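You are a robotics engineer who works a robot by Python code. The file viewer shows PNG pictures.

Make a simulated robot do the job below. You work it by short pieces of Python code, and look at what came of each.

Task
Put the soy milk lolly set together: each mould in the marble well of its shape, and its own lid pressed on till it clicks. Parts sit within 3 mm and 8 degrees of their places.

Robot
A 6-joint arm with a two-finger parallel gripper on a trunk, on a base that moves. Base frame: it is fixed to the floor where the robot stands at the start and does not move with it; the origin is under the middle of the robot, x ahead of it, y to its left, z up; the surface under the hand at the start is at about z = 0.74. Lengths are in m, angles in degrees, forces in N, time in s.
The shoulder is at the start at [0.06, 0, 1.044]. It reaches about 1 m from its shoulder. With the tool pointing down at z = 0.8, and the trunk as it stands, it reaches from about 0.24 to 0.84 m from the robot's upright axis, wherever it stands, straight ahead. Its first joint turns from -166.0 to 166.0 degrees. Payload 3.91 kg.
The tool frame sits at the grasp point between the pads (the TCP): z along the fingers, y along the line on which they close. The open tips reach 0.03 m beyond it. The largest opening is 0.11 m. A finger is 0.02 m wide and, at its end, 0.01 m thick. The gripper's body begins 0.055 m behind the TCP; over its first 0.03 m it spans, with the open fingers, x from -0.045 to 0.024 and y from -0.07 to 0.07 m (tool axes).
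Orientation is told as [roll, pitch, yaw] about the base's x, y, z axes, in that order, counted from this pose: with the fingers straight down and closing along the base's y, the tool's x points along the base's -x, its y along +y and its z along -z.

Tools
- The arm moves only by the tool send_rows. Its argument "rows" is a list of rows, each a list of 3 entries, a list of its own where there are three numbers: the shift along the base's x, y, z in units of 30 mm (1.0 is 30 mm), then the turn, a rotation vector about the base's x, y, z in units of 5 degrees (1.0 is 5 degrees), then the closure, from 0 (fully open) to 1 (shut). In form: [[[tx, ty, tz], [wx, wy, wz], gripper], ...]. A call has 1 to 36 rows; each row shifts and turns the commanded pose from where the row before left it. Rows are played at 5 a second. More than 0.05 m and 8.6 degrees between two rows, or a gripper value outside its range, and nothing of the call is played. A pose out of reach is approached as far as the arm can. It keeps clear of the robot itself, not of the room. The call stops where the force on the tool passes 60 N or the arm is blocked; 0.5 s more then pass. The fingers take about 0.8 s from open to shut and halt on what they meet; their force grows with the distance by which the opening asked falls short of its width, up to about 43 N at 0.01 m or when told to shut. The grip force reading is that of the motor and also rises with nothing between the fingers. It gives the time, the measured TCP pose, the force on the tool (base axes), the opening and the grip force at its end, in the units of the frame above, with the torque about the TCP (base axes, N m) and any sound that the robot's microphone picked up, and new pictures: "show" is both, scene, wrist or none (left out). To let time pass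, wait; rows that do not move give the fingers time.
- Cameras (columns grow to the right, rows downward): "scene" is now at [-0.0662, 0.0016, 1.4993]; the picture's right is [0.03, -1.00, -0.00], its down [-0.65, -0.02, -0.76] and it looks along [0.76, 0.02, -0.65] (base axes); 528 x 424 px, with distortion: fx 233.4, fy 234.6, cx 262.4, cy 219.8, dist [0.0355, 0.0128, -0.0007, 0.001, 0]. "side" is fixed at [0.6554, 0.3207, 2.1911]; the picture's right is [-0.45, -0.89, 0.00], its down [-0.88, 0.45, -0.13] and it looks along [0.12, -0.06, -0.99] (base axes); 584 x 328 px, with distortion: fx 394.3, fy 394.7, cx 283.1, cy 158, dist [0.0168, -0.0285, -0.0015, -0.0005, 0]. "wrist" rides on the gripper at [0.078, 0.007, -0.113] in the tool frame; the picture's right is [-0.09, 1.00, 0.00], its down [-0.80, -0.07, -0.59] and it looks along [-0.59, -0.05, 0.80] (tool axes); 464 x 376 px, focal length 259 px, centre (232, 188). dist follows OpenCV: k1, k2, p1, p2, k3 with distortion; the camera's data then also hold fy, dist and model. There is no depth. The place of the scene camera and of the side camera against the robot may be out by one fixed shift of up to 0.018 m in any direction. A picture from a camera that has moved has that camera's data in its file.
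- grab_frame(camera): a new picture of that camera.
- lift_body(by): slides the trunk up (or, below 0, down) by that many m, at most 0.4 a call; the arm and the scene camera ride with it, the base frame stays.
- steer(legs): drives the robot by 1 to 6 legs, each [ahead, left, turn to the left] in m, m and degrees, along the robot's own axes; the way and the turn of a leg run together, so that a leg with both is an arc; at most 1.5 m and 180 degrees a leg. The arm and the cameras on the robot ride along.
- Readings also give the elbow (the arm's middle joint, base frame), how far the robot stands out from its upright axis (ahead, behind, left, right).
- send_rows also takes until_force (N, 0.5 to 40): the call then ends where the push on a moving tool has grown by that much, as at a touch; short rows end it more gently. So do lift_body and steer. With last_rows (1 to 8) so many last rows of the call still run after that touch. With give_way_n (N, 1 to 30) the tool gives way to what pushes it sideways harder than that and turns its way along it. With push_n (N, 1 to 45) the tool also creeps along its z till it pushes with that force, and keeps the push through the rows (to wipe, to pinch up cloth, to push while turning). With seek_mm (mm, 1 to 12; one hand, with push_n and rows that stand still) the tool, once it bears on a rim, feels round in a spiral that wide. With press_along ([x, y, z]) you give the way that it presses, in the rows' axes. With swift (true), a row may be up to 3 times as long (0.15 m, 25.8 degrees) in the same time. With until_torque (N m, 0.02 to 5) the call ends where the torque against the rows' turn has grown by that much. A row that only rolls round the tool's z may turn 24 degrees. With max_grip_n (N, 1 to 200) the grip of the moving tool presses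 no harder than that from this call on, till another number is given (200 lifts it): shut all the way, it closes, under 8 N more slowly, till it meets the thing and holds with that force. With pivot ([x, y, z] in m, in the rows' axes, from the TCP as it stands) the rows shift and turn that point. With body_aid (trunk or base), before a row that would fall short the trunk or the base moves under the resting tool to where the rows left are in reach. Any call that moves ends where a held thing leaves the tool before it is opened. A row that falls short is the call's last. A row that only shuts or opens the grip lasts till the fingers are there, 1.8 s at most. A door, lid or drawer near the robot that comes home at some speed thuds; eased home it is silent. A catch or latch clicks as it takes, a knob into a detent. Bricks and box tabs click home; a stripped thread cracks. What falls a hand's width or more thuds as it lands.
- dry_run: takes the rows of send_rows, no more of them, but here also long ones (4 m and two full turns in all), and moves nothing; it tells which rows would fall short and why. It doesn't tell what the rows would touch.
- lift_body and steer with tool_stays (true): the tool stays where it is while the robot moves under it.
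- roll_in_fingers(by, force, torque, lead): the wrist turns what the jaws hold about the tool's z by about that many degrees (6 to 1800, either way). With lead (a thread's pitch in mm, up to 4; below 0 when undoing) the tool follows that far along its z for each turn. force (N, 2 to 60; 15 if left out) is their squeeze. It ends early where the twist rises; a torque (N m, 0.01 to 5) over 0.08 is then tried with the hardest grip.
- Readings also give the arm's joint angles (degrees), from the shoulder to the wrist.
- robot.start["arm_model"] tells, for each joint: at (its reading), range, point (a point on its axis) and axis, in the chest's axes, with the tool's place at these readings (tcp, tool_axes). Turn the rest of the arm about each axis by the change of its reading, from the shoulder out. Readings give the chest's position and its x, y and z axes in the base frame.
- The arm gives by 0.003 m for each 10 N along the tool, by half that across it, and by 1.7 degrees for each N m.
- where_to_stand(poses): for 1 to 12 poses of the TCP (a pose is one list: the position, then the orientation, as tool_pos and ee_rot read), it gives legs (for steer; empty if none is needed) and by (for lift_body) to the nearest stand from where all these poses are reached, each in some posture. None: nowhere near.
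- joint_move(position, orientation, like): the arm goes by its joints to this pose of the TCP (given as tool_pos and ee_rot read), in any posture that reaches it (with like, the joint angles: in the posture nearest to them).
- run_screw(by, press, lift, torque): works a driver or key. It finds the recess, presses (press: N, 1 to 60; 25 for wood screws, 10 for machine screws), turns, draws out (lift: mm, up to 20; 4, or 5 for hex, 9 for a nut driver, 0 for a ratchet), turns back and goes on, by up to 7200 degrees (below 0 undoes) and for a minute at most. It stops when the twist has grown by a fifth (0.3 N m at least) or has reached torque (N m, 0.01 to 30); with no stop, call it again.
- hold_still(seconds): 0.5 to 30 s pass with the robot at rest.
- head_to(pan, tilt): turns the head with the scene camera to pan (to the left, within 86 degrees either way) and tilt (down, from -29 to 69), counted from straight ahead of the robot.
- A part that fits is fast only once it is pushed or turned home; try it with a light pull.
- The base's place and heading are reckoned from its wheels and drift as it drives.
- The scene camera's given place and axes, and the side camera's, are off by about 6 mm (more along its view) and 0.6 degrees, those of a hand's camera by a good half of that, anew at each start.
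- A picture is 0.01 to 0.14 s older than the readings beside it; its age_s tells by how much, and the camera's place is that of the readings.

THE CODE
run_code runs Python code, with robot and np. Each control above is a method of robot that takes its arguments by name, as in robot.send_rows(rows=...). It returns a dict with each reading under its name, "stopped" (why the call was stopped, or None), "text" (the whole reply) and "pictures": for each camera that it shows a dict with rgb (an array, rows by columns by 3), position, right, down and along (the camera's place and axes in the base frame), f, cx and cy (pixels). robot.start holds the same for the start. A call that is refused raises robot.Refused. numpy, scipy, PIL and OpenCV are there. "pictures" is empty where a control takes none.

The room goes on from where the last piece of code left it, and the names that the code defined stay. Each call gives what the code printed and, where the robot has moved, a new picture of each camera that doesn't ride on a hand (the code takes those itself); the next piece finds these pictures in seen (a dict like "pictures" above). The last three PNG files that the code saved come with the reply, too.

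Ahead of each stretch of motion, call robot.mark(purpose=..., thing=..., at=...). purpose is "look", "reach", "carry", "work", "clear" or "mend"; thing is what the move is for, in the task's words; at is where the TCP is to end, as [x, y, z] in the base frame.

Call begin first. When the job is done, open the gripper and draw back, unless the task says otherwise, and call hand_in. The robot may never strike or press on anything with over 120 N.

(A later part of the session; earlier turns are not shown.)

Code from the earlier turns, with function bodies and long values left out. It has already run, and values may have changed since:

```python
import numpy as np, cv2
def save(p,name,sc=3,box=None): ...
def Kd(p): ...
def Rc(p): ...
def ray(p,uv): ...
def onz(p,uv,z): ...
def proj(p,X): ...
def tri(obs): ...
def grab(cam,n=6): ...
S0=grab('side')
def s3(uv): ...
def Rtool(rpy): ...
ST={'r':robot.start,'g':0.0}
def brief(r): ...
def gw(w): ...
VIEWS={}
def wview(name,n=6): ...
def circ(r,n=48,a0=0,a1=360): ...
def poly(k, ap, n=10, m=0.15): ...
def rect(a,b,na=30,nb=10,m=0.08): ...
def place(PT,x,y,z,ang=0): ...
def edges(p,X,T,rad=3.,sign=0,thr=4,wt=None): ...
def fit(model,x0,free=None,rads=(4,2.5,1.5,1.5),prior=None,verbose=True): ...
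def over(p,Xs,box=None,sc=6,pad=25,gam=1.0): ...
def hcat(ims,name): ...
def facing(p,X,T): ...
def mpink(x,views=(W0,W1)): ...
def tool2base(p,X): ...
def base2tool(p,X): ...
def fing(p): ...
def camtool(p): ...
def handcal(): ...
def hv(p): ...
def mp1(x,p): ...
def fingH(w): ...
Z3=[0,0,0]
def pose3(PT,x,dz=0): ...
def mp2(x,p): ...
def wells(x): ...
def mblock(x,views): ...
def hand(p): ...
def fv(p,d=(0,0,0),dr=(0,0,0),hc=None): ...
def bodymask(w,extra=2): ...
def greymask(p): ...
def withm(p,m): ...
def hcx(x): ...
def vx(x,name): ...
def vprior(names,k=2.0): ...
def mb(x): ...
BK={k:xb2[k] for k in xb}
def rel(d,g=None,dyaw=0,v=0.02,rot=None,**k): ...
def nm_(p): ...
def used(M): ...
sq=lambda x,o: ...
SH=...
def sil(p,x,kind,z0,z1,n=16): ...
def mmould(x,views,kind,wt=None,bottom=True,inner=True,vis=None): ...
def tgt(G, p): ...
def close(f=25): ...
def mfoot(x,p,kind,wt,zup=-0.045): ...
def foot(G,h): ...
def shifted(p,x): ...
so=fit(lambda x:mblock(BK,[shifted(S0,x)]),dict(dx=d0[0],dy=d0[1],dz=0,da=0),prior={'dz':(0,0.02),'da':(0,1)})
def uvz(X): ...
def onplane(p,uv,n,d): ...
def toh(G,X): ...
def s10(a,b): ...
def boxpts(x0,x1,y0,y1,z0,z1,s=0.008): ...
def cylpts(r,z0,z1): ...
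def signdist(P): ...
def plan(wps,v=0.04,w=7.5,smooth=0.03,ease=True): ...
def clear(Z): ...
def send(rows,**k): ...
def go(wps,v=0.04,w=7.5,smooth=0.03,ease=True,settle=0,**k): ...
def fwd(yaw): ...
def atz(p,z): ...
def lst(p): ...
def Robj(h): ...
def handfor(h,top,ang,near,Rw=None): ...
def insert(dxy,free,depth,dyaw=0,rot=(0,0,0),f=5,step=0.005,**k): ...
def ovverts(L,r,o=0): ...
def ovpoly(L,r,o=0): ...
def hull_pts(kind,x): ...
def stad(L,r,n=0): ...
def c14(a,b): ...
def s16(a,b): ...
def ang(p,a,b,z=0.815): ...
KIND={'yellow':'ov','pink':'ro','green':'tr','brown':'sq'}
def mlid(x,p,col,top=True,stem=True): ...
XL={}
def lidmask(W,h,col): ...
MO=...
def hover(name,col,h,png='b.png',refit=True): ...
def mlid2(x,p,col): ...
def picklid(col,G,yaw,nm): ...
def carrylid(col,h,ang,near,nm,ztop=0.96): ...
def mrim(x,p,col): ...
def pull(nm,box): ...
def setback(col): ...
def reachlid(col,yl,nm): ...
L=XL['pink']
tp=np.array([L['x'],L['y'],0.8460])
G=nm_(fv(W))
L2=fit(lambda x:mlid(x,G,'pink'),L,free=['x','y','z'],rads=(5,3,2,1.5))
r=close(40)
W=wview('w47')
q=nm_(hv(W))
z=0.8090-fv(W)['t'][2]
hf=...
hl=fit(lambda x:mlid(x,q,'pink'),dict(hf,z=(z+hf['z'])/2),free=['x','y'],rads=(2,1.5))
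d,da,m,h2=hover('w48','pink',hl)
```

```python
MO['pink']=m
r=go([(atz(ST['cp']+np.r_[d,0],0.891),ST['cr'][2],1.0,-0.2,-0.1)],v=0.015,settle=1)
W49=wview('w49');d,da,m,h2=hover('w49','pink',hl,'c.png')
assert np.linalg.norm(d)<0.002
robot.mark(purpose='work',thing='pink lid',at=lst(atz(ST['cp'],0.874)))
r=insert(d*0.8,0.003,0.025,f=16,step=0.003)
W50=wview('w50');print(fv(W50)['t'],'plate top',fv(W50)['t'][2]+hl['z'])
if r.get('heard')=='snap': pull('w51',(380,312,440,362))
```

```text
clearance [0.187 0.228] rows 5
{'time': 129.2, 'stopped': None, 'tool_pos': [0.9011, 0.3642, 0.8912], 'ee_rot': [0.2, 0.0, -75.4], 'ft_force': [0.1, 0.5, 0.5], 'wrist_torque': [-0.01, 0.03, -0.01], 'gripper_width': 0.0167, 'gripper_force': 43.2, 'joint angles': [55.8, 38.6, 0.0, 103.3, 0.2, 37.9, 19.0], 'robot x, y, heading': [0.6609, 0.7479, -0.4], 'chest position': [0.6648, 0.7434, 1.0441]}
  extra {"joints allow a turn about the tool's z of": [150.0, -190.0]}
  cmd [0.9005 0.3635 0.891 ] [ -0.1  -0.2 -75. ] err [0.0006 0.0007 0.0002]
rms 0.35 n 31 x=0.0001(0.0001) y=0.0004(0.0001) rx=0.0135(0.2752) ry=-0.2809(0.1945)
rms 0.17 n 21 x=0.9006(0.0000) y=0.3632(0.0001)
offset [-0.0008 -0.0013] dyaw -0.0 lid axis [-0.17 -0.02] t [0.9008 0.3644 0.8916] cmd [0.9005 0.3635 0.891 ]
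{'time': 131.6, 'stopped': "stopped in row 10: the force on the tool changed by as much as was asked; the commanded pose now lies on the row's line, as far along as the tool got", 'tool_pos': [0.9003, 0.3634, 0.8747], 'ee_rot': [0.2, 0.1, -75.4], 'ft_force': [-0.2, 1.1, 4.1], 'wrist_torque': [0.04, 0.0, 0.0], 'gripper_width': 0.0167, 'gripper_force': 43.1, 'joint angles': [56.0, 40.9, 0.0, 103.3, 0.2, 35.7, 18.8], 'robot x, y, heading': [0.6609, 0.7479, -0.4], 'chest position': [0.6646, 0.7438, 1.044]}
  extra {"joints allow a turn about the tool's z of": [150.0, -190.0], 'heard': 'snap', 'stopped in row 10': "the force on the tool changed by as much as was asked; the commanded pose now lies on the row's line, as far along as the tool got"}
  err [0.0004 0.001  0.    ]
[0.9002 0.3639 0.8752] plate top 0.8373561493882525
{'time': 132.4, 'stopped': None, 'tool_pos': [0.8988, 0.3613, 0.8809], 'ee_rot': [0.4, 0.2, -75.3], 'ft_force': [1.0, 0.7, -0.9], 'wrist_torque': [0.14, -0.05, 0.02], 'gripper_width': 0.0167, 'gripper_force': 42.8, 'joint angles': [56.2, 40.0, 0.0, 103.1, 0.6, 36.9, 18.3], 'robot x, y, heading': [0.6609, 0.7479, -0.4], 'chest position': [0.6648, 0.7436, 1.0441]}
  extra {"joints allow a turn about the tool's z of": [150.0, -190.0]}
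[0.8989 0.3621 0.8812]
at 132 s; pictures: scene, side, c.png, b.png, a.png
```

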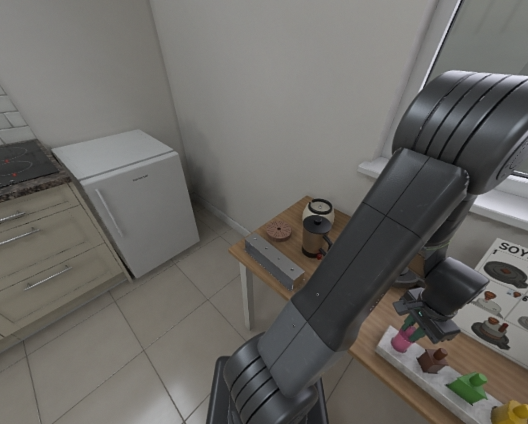

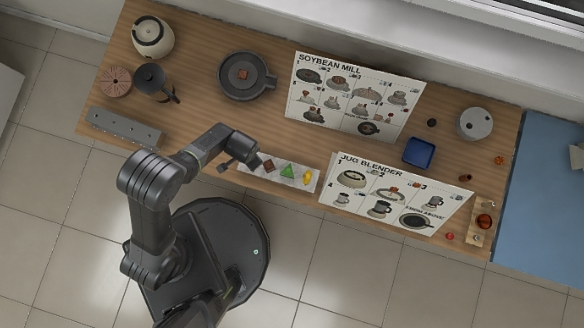

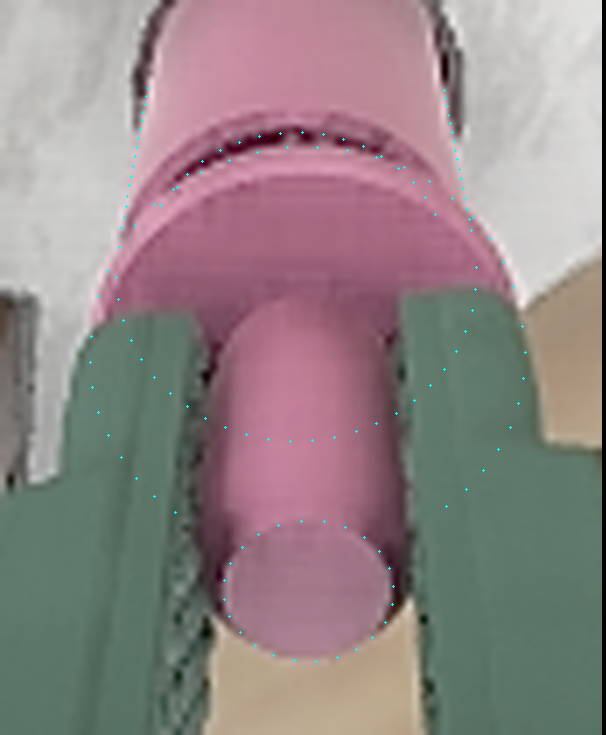

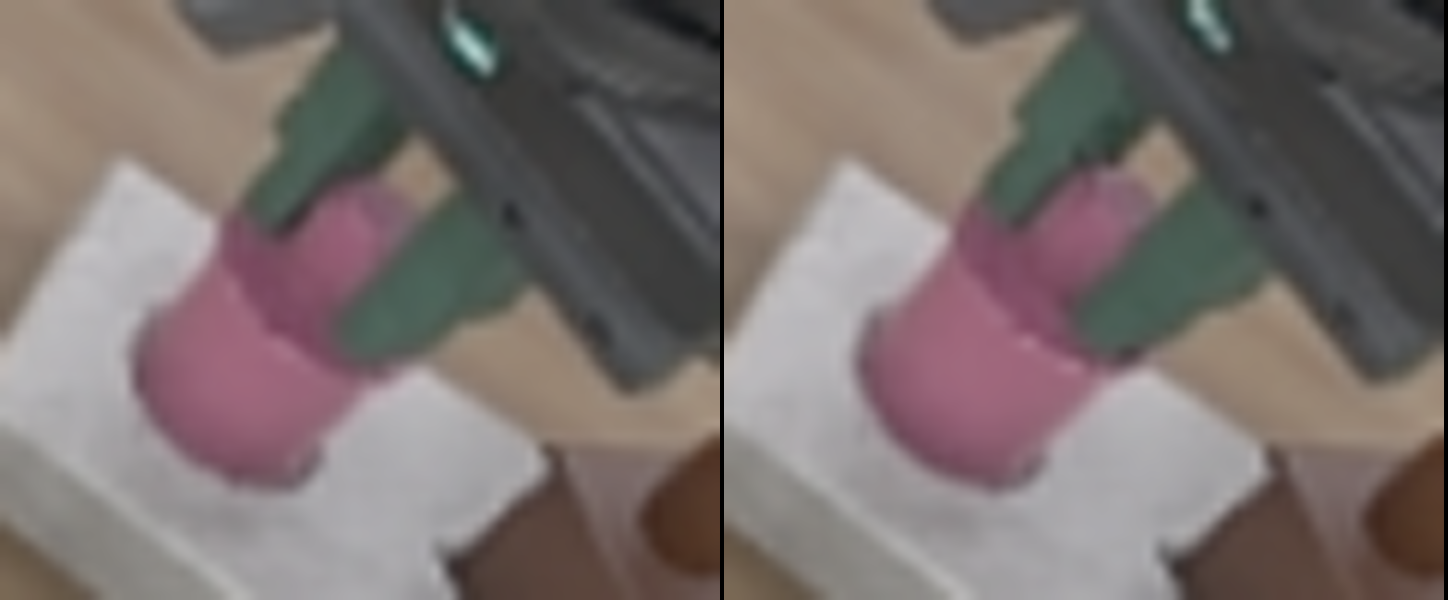

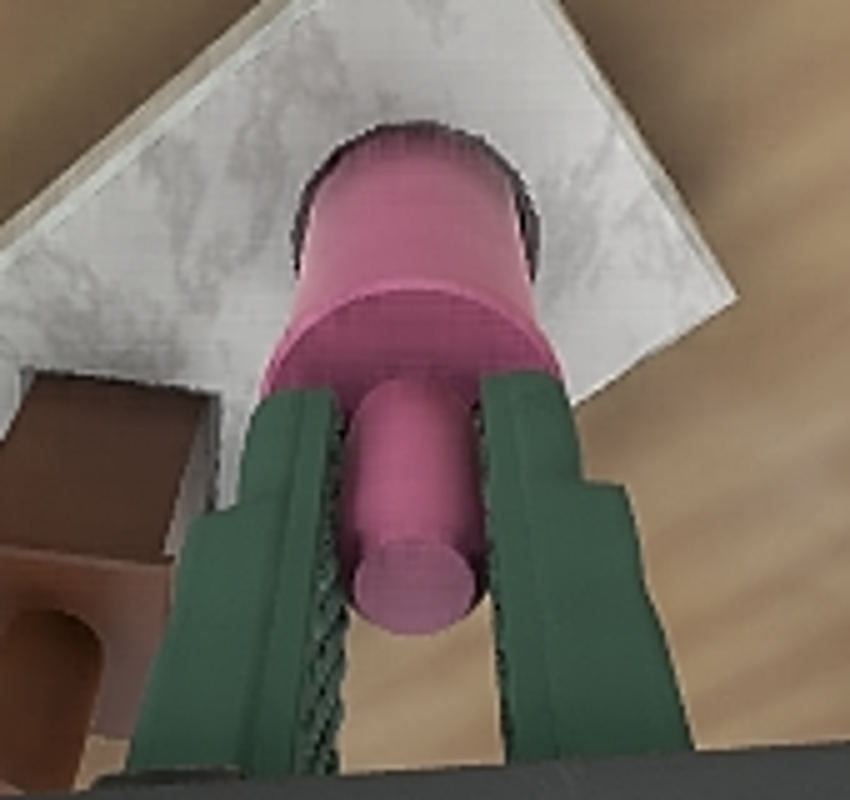

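```python
r=send([[[0.0002/0.03,0.0004/0.03,-0.0035/0.03],Z3,1.0]]*2);brief(r)
end=np.array([0.92,0.32,1.03])
robot.mark(purpose='clear',thing='pink lid',at=lst(end))
r=send([[Z3,Z3,gw(0.040)]]);brief(r)
r=go([(atz(ST['cp'],0.935),-75,gw(0.045)),(end,-75,0.0)],v=0.035,smooth=0.02,settle=1)
W=wview('w52',8);G=nm_(fv(W));save(W,'a.png',3)
cs=wells(BK)[0];FIN={}
for i,(col,a) in enumerate((('pink',0),('brown',BK['ab']+45),('green',BK['ab']+90),('yellow',BK['ab']))):
    x0=dict(XL[col],x=MO[col]['x'],y=MO[col]['y'],z=0.8365,a=a,hh=0.0365,rt=0.0065,s={'pink':.0201,'brown':.0171,'green':.0152,'yellow':.0128}[col])
    def mf(x):
        M=mlid(x,G,col);return [M[0],M[2]]
    x=fit(mf,x0,free=['x','y','z']+(['a'] if col!='pink' else []),rads=(3,2,1.5),prior={'z':(0.8365,0.01)});FIN[col]=x
    print(col,'off well',(np.array([x['x'],x['y']])-cs[i]).round(4),'turn',round(x['a']-a,1))
hcat([over(G,sum([used(mlid(FIN[c],G,c)) for c in FIN],[]),sc=6,pad=20,gam=0.8)],'b.png')
S9=grab('side');hcat([np.r_[cv2.resize(S0['rgb'][:270],None,fx=2,fy=2),cv2.resize(S9['rgb'][:270],None,fx=2,fy=2)]],'c.png')
```

```text
{'time': 133.3, 'stopped': None, 'tool_pos': [0.8992, 0.3638, 0.8751], 'ee_rot': [0.3, 0.0, -75.3], 'ft_force': [0.8, 0.5, 0.4], 'wrist_torque': [-0.01, -0.07, 0.01], 'gripper_width': 0.0167, 'gripper_force': 42.2, 'joint angles': [56.1, 40.8, 0.0, 103.4, 0.4, 35.6, 18.6], 'robot x, y, heading': [0.6609, 0.7479, -0.4], 'chest position': [0.6648, 0.7436, 1.0442]}
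  extra {"joints allow a turn about the tool's z of": [150.0, -190.0]}
{'time': 134.0, 'stopped': None, 'tool_pos': [0.8998, 0.3637, 0.8751], 'ee_rot': [0.3, 0.1, -75.3], 'ft_force': [0.0, -0.2, 0.5], 'wrist_torque': [0.0, 0.01, 0.0], 'gripper_width': 0.0396, 'gripper_force': 0.0, 'joint angles': [56.0, 40.9, 0.0, 103.4, 0.4, 35.5, 18.6], 'robot x, y, heading': [0.6609, 0.7479, -0.4], 'chest position': [0.6647, 0.7435, 1.0441]}
  extra {'mean force': [0.05, -0.27, 0.42], "joints allow a turn about the tool's z of": [150.0, -190.0]}
clearance [0.184 0.221] rows 6
{'time': 135.8, 'stopped': None, 'tool_pos': [0.9196, 0.3209, 1.0321], 'ee_rot': [0.3, 0.0, -75.3], 'ft_force': [0.2, 1.3, 0.6], 'wrist_torque': [-0.03, -0.01, 0.04], 'gripper_width': 0.1099, 'gripper_force': 0.0, 'joint angles': [56.9, 28.7, 0.0, 88.3, 0.4, 62.9, 17.9], 'robot x, y, heading': [0.6609, 0.7479, -0.4], 'chest position': [0.6646, 0.7437, 1.0441]}
  extra {"joints allow a turn about the tool's z of": [150.0, -190.0]}
  cmd [0.92 0.32 1.03] [  0.   0. -75.] err [-0.0004  0.0009  0.0021]
rms 0.15 n 58 x=0.9011(0.0000) y=0.3631(0.0001) z=0.8391(0.0004)
pink off well [ 0.0001 -0.0002] turn 0
rms 0.38 n 32 x=0.8535(0.0007) y=0.3143(0.0010) z=0.8410(0.0031) a=91.4232(0.9682)
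brown off well [0.0007 0.0016] turn -0.0
rms 0.27 n 32 x=0.8058(0.0010) y=0.2643(0.0013) z=0.8409(0.0027) a=137.2091(0.4895)
green off well [0.0012 0.0024] turn 0.8
rms 0.20 n 36 x=0.7581(0.0008) y=0.2137(0.0009) z=0.8393(0.0013) a=44.9268(0.5342)
yellow off well [0.0017 0.0025] turn -1.5
at 136 s; pictures: scene, side, a.png, b.png, c.png
```

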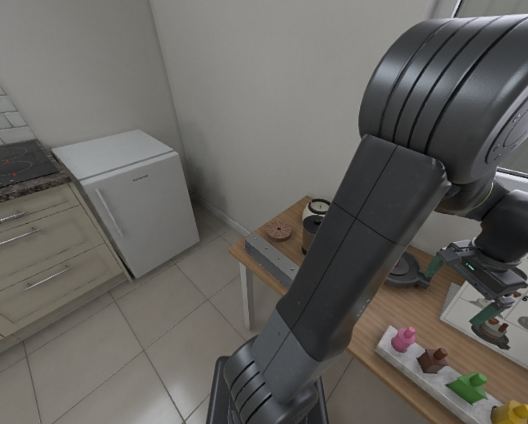

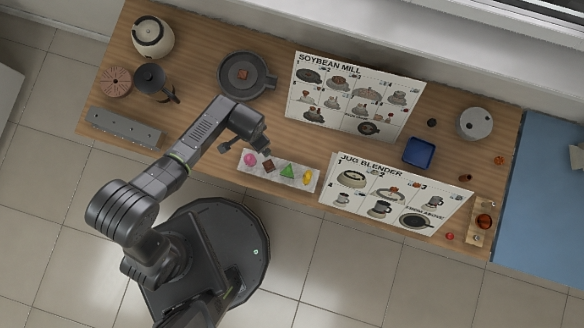

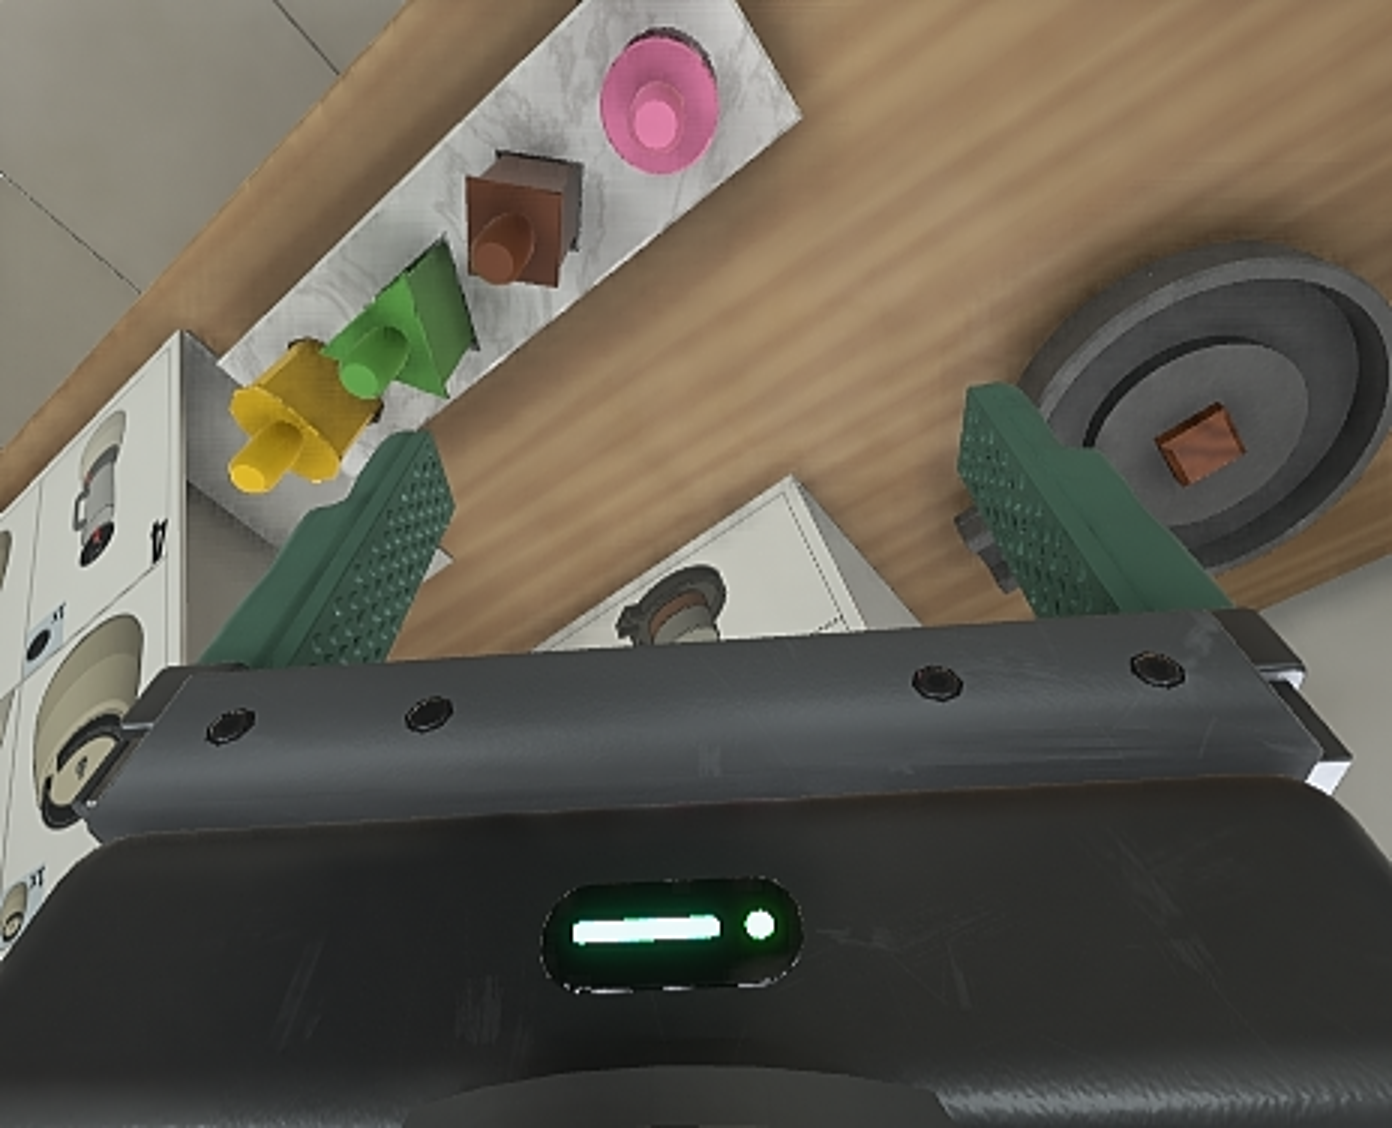

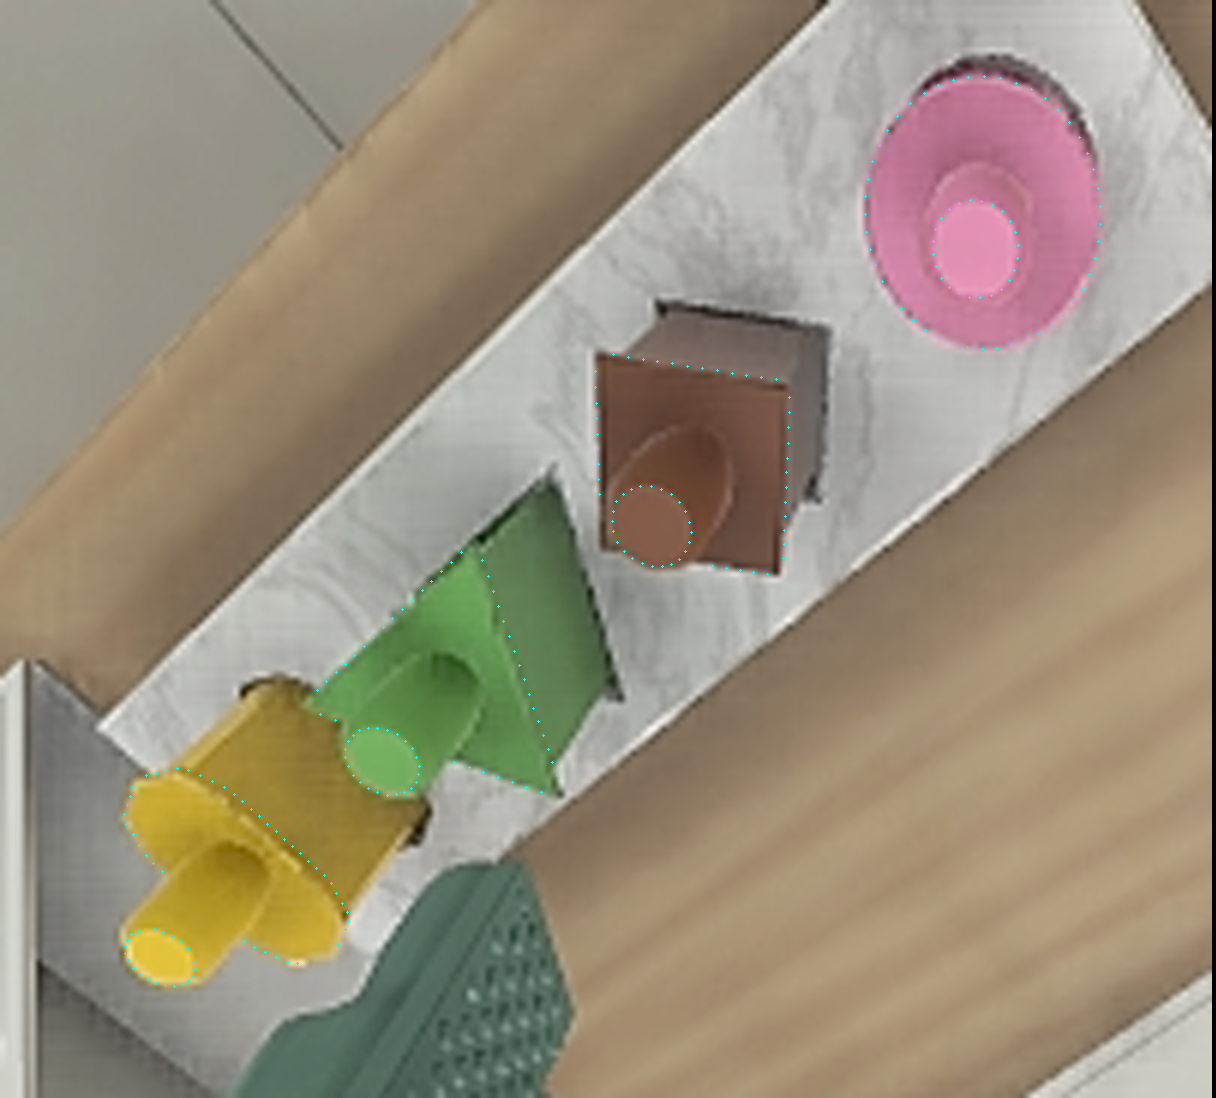

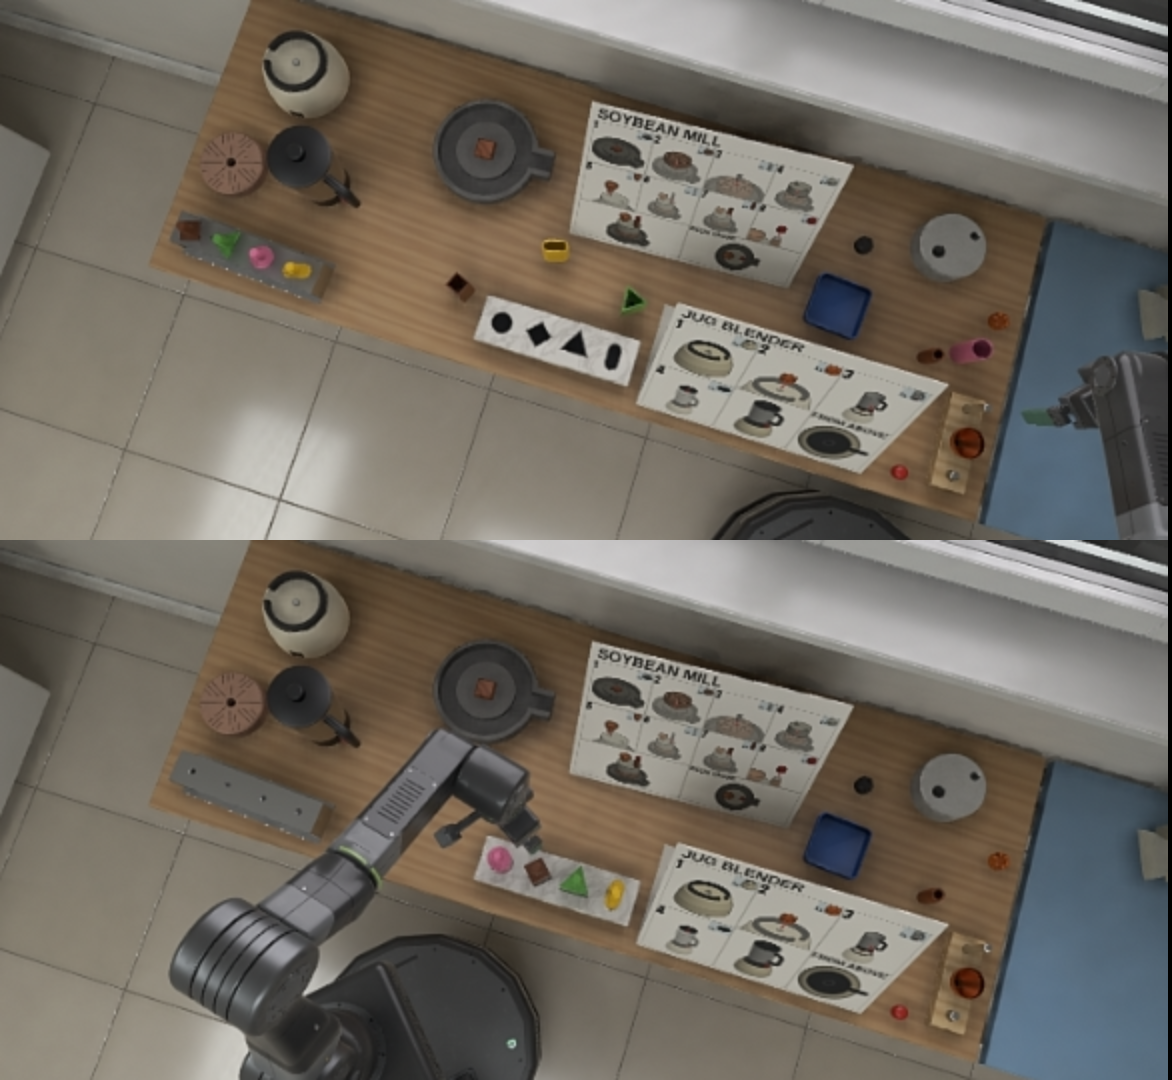

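```python
S9r=shifted(grab('side',10),so)
for i,col in enumerate(FIN):
    def mf(x):
        M=mlid(x,G,col);X,T=pose3(SH[KIND[col]](x,0),x)
        return [M[0],M[2],(S9r,X,T,dict(use=facing(S9r,X,T)<0.1,sign=-1,w=3))]
    x=fit(mf,dict(FIN[col],z=0.8375),free=['x','y','z'],rads=(2.5,2,1.5),verbose=False)
    print(col,'off well mm',((np.array([x['x'],x['y']])-cs[i])*1000).round(1),'plate z',round(x['z'],4))
save(S9r,'a.png',10,(230,140,330,200))
```

```text
pink off well mm [ 0.1 -0.2] plate z 0.8394
brown off well mm [-4.3 -5.8] plate z 0.8179
green off well mm [5.9 7.9] plate z 0.8526
yellow off well mm [3.8 5.1] plate z 0.8432
at 136 s; pictures: a.png
```

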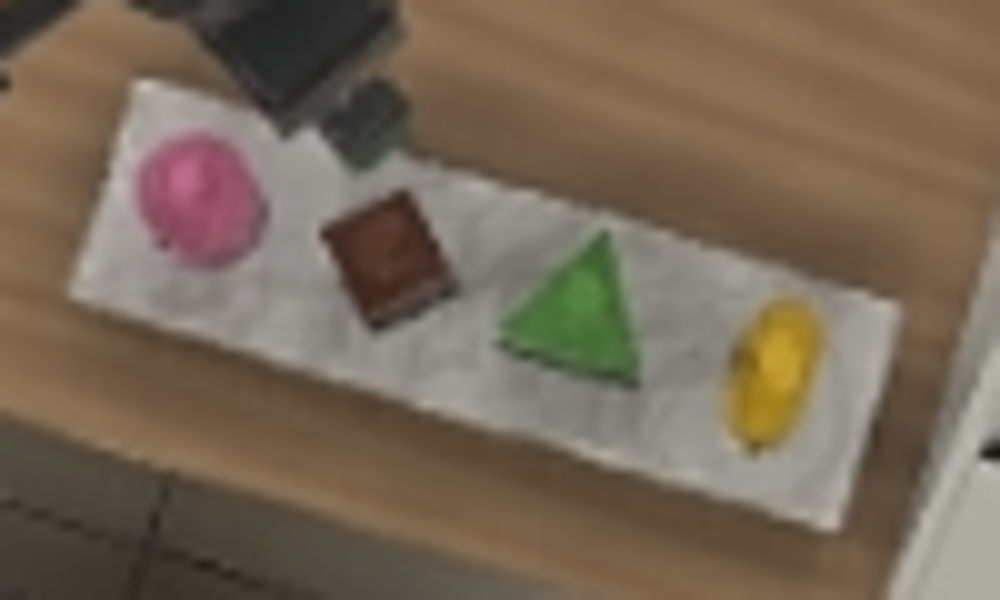

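```python
Xs=[]
for i,col in enumerate(FIN):
    def mf(x):
        M=mlid(x,G,col);X,T=pose3(SH[KIND[col]](x,0),x)
        return [M[0],M[2],(S9r,X,T,dict(use=facing(S9r,X,T)<0.1,sign=1,w=3))]
    x=fit(mf,FIN[col],free=['x','y','z'],rads=(2,1.5,1.5),verbose=False);Xs.append(pose3(SH[KIND[col]](x,0),x)[0])
    print(col,'off well mm',((np.array([x['x'],x['y']])-cs[i])*1000).round(1),'plate z',round(x['z'],4))
hcat([over(S9r,Xs,sc=12,pad=10)],'a.png')
```

```text
pink off well mm [ 0.  -0.2] plate z 0.8389
brown off well mm [0.2 1. ] plate z 0.8387
green off well mm [-0.2  0.3] plate z 0.8369
yellow off well mm [-0.3  0. ] plate z 0.8356
at 136 s; pictures: a.png
```

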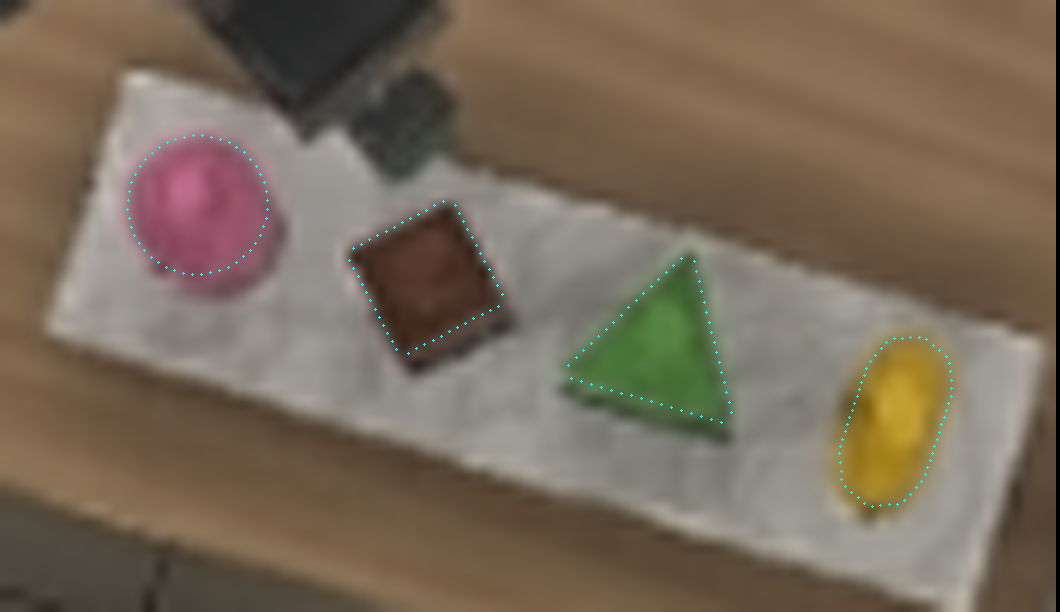

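Request:
hand_in()

```text
Handed in.
```

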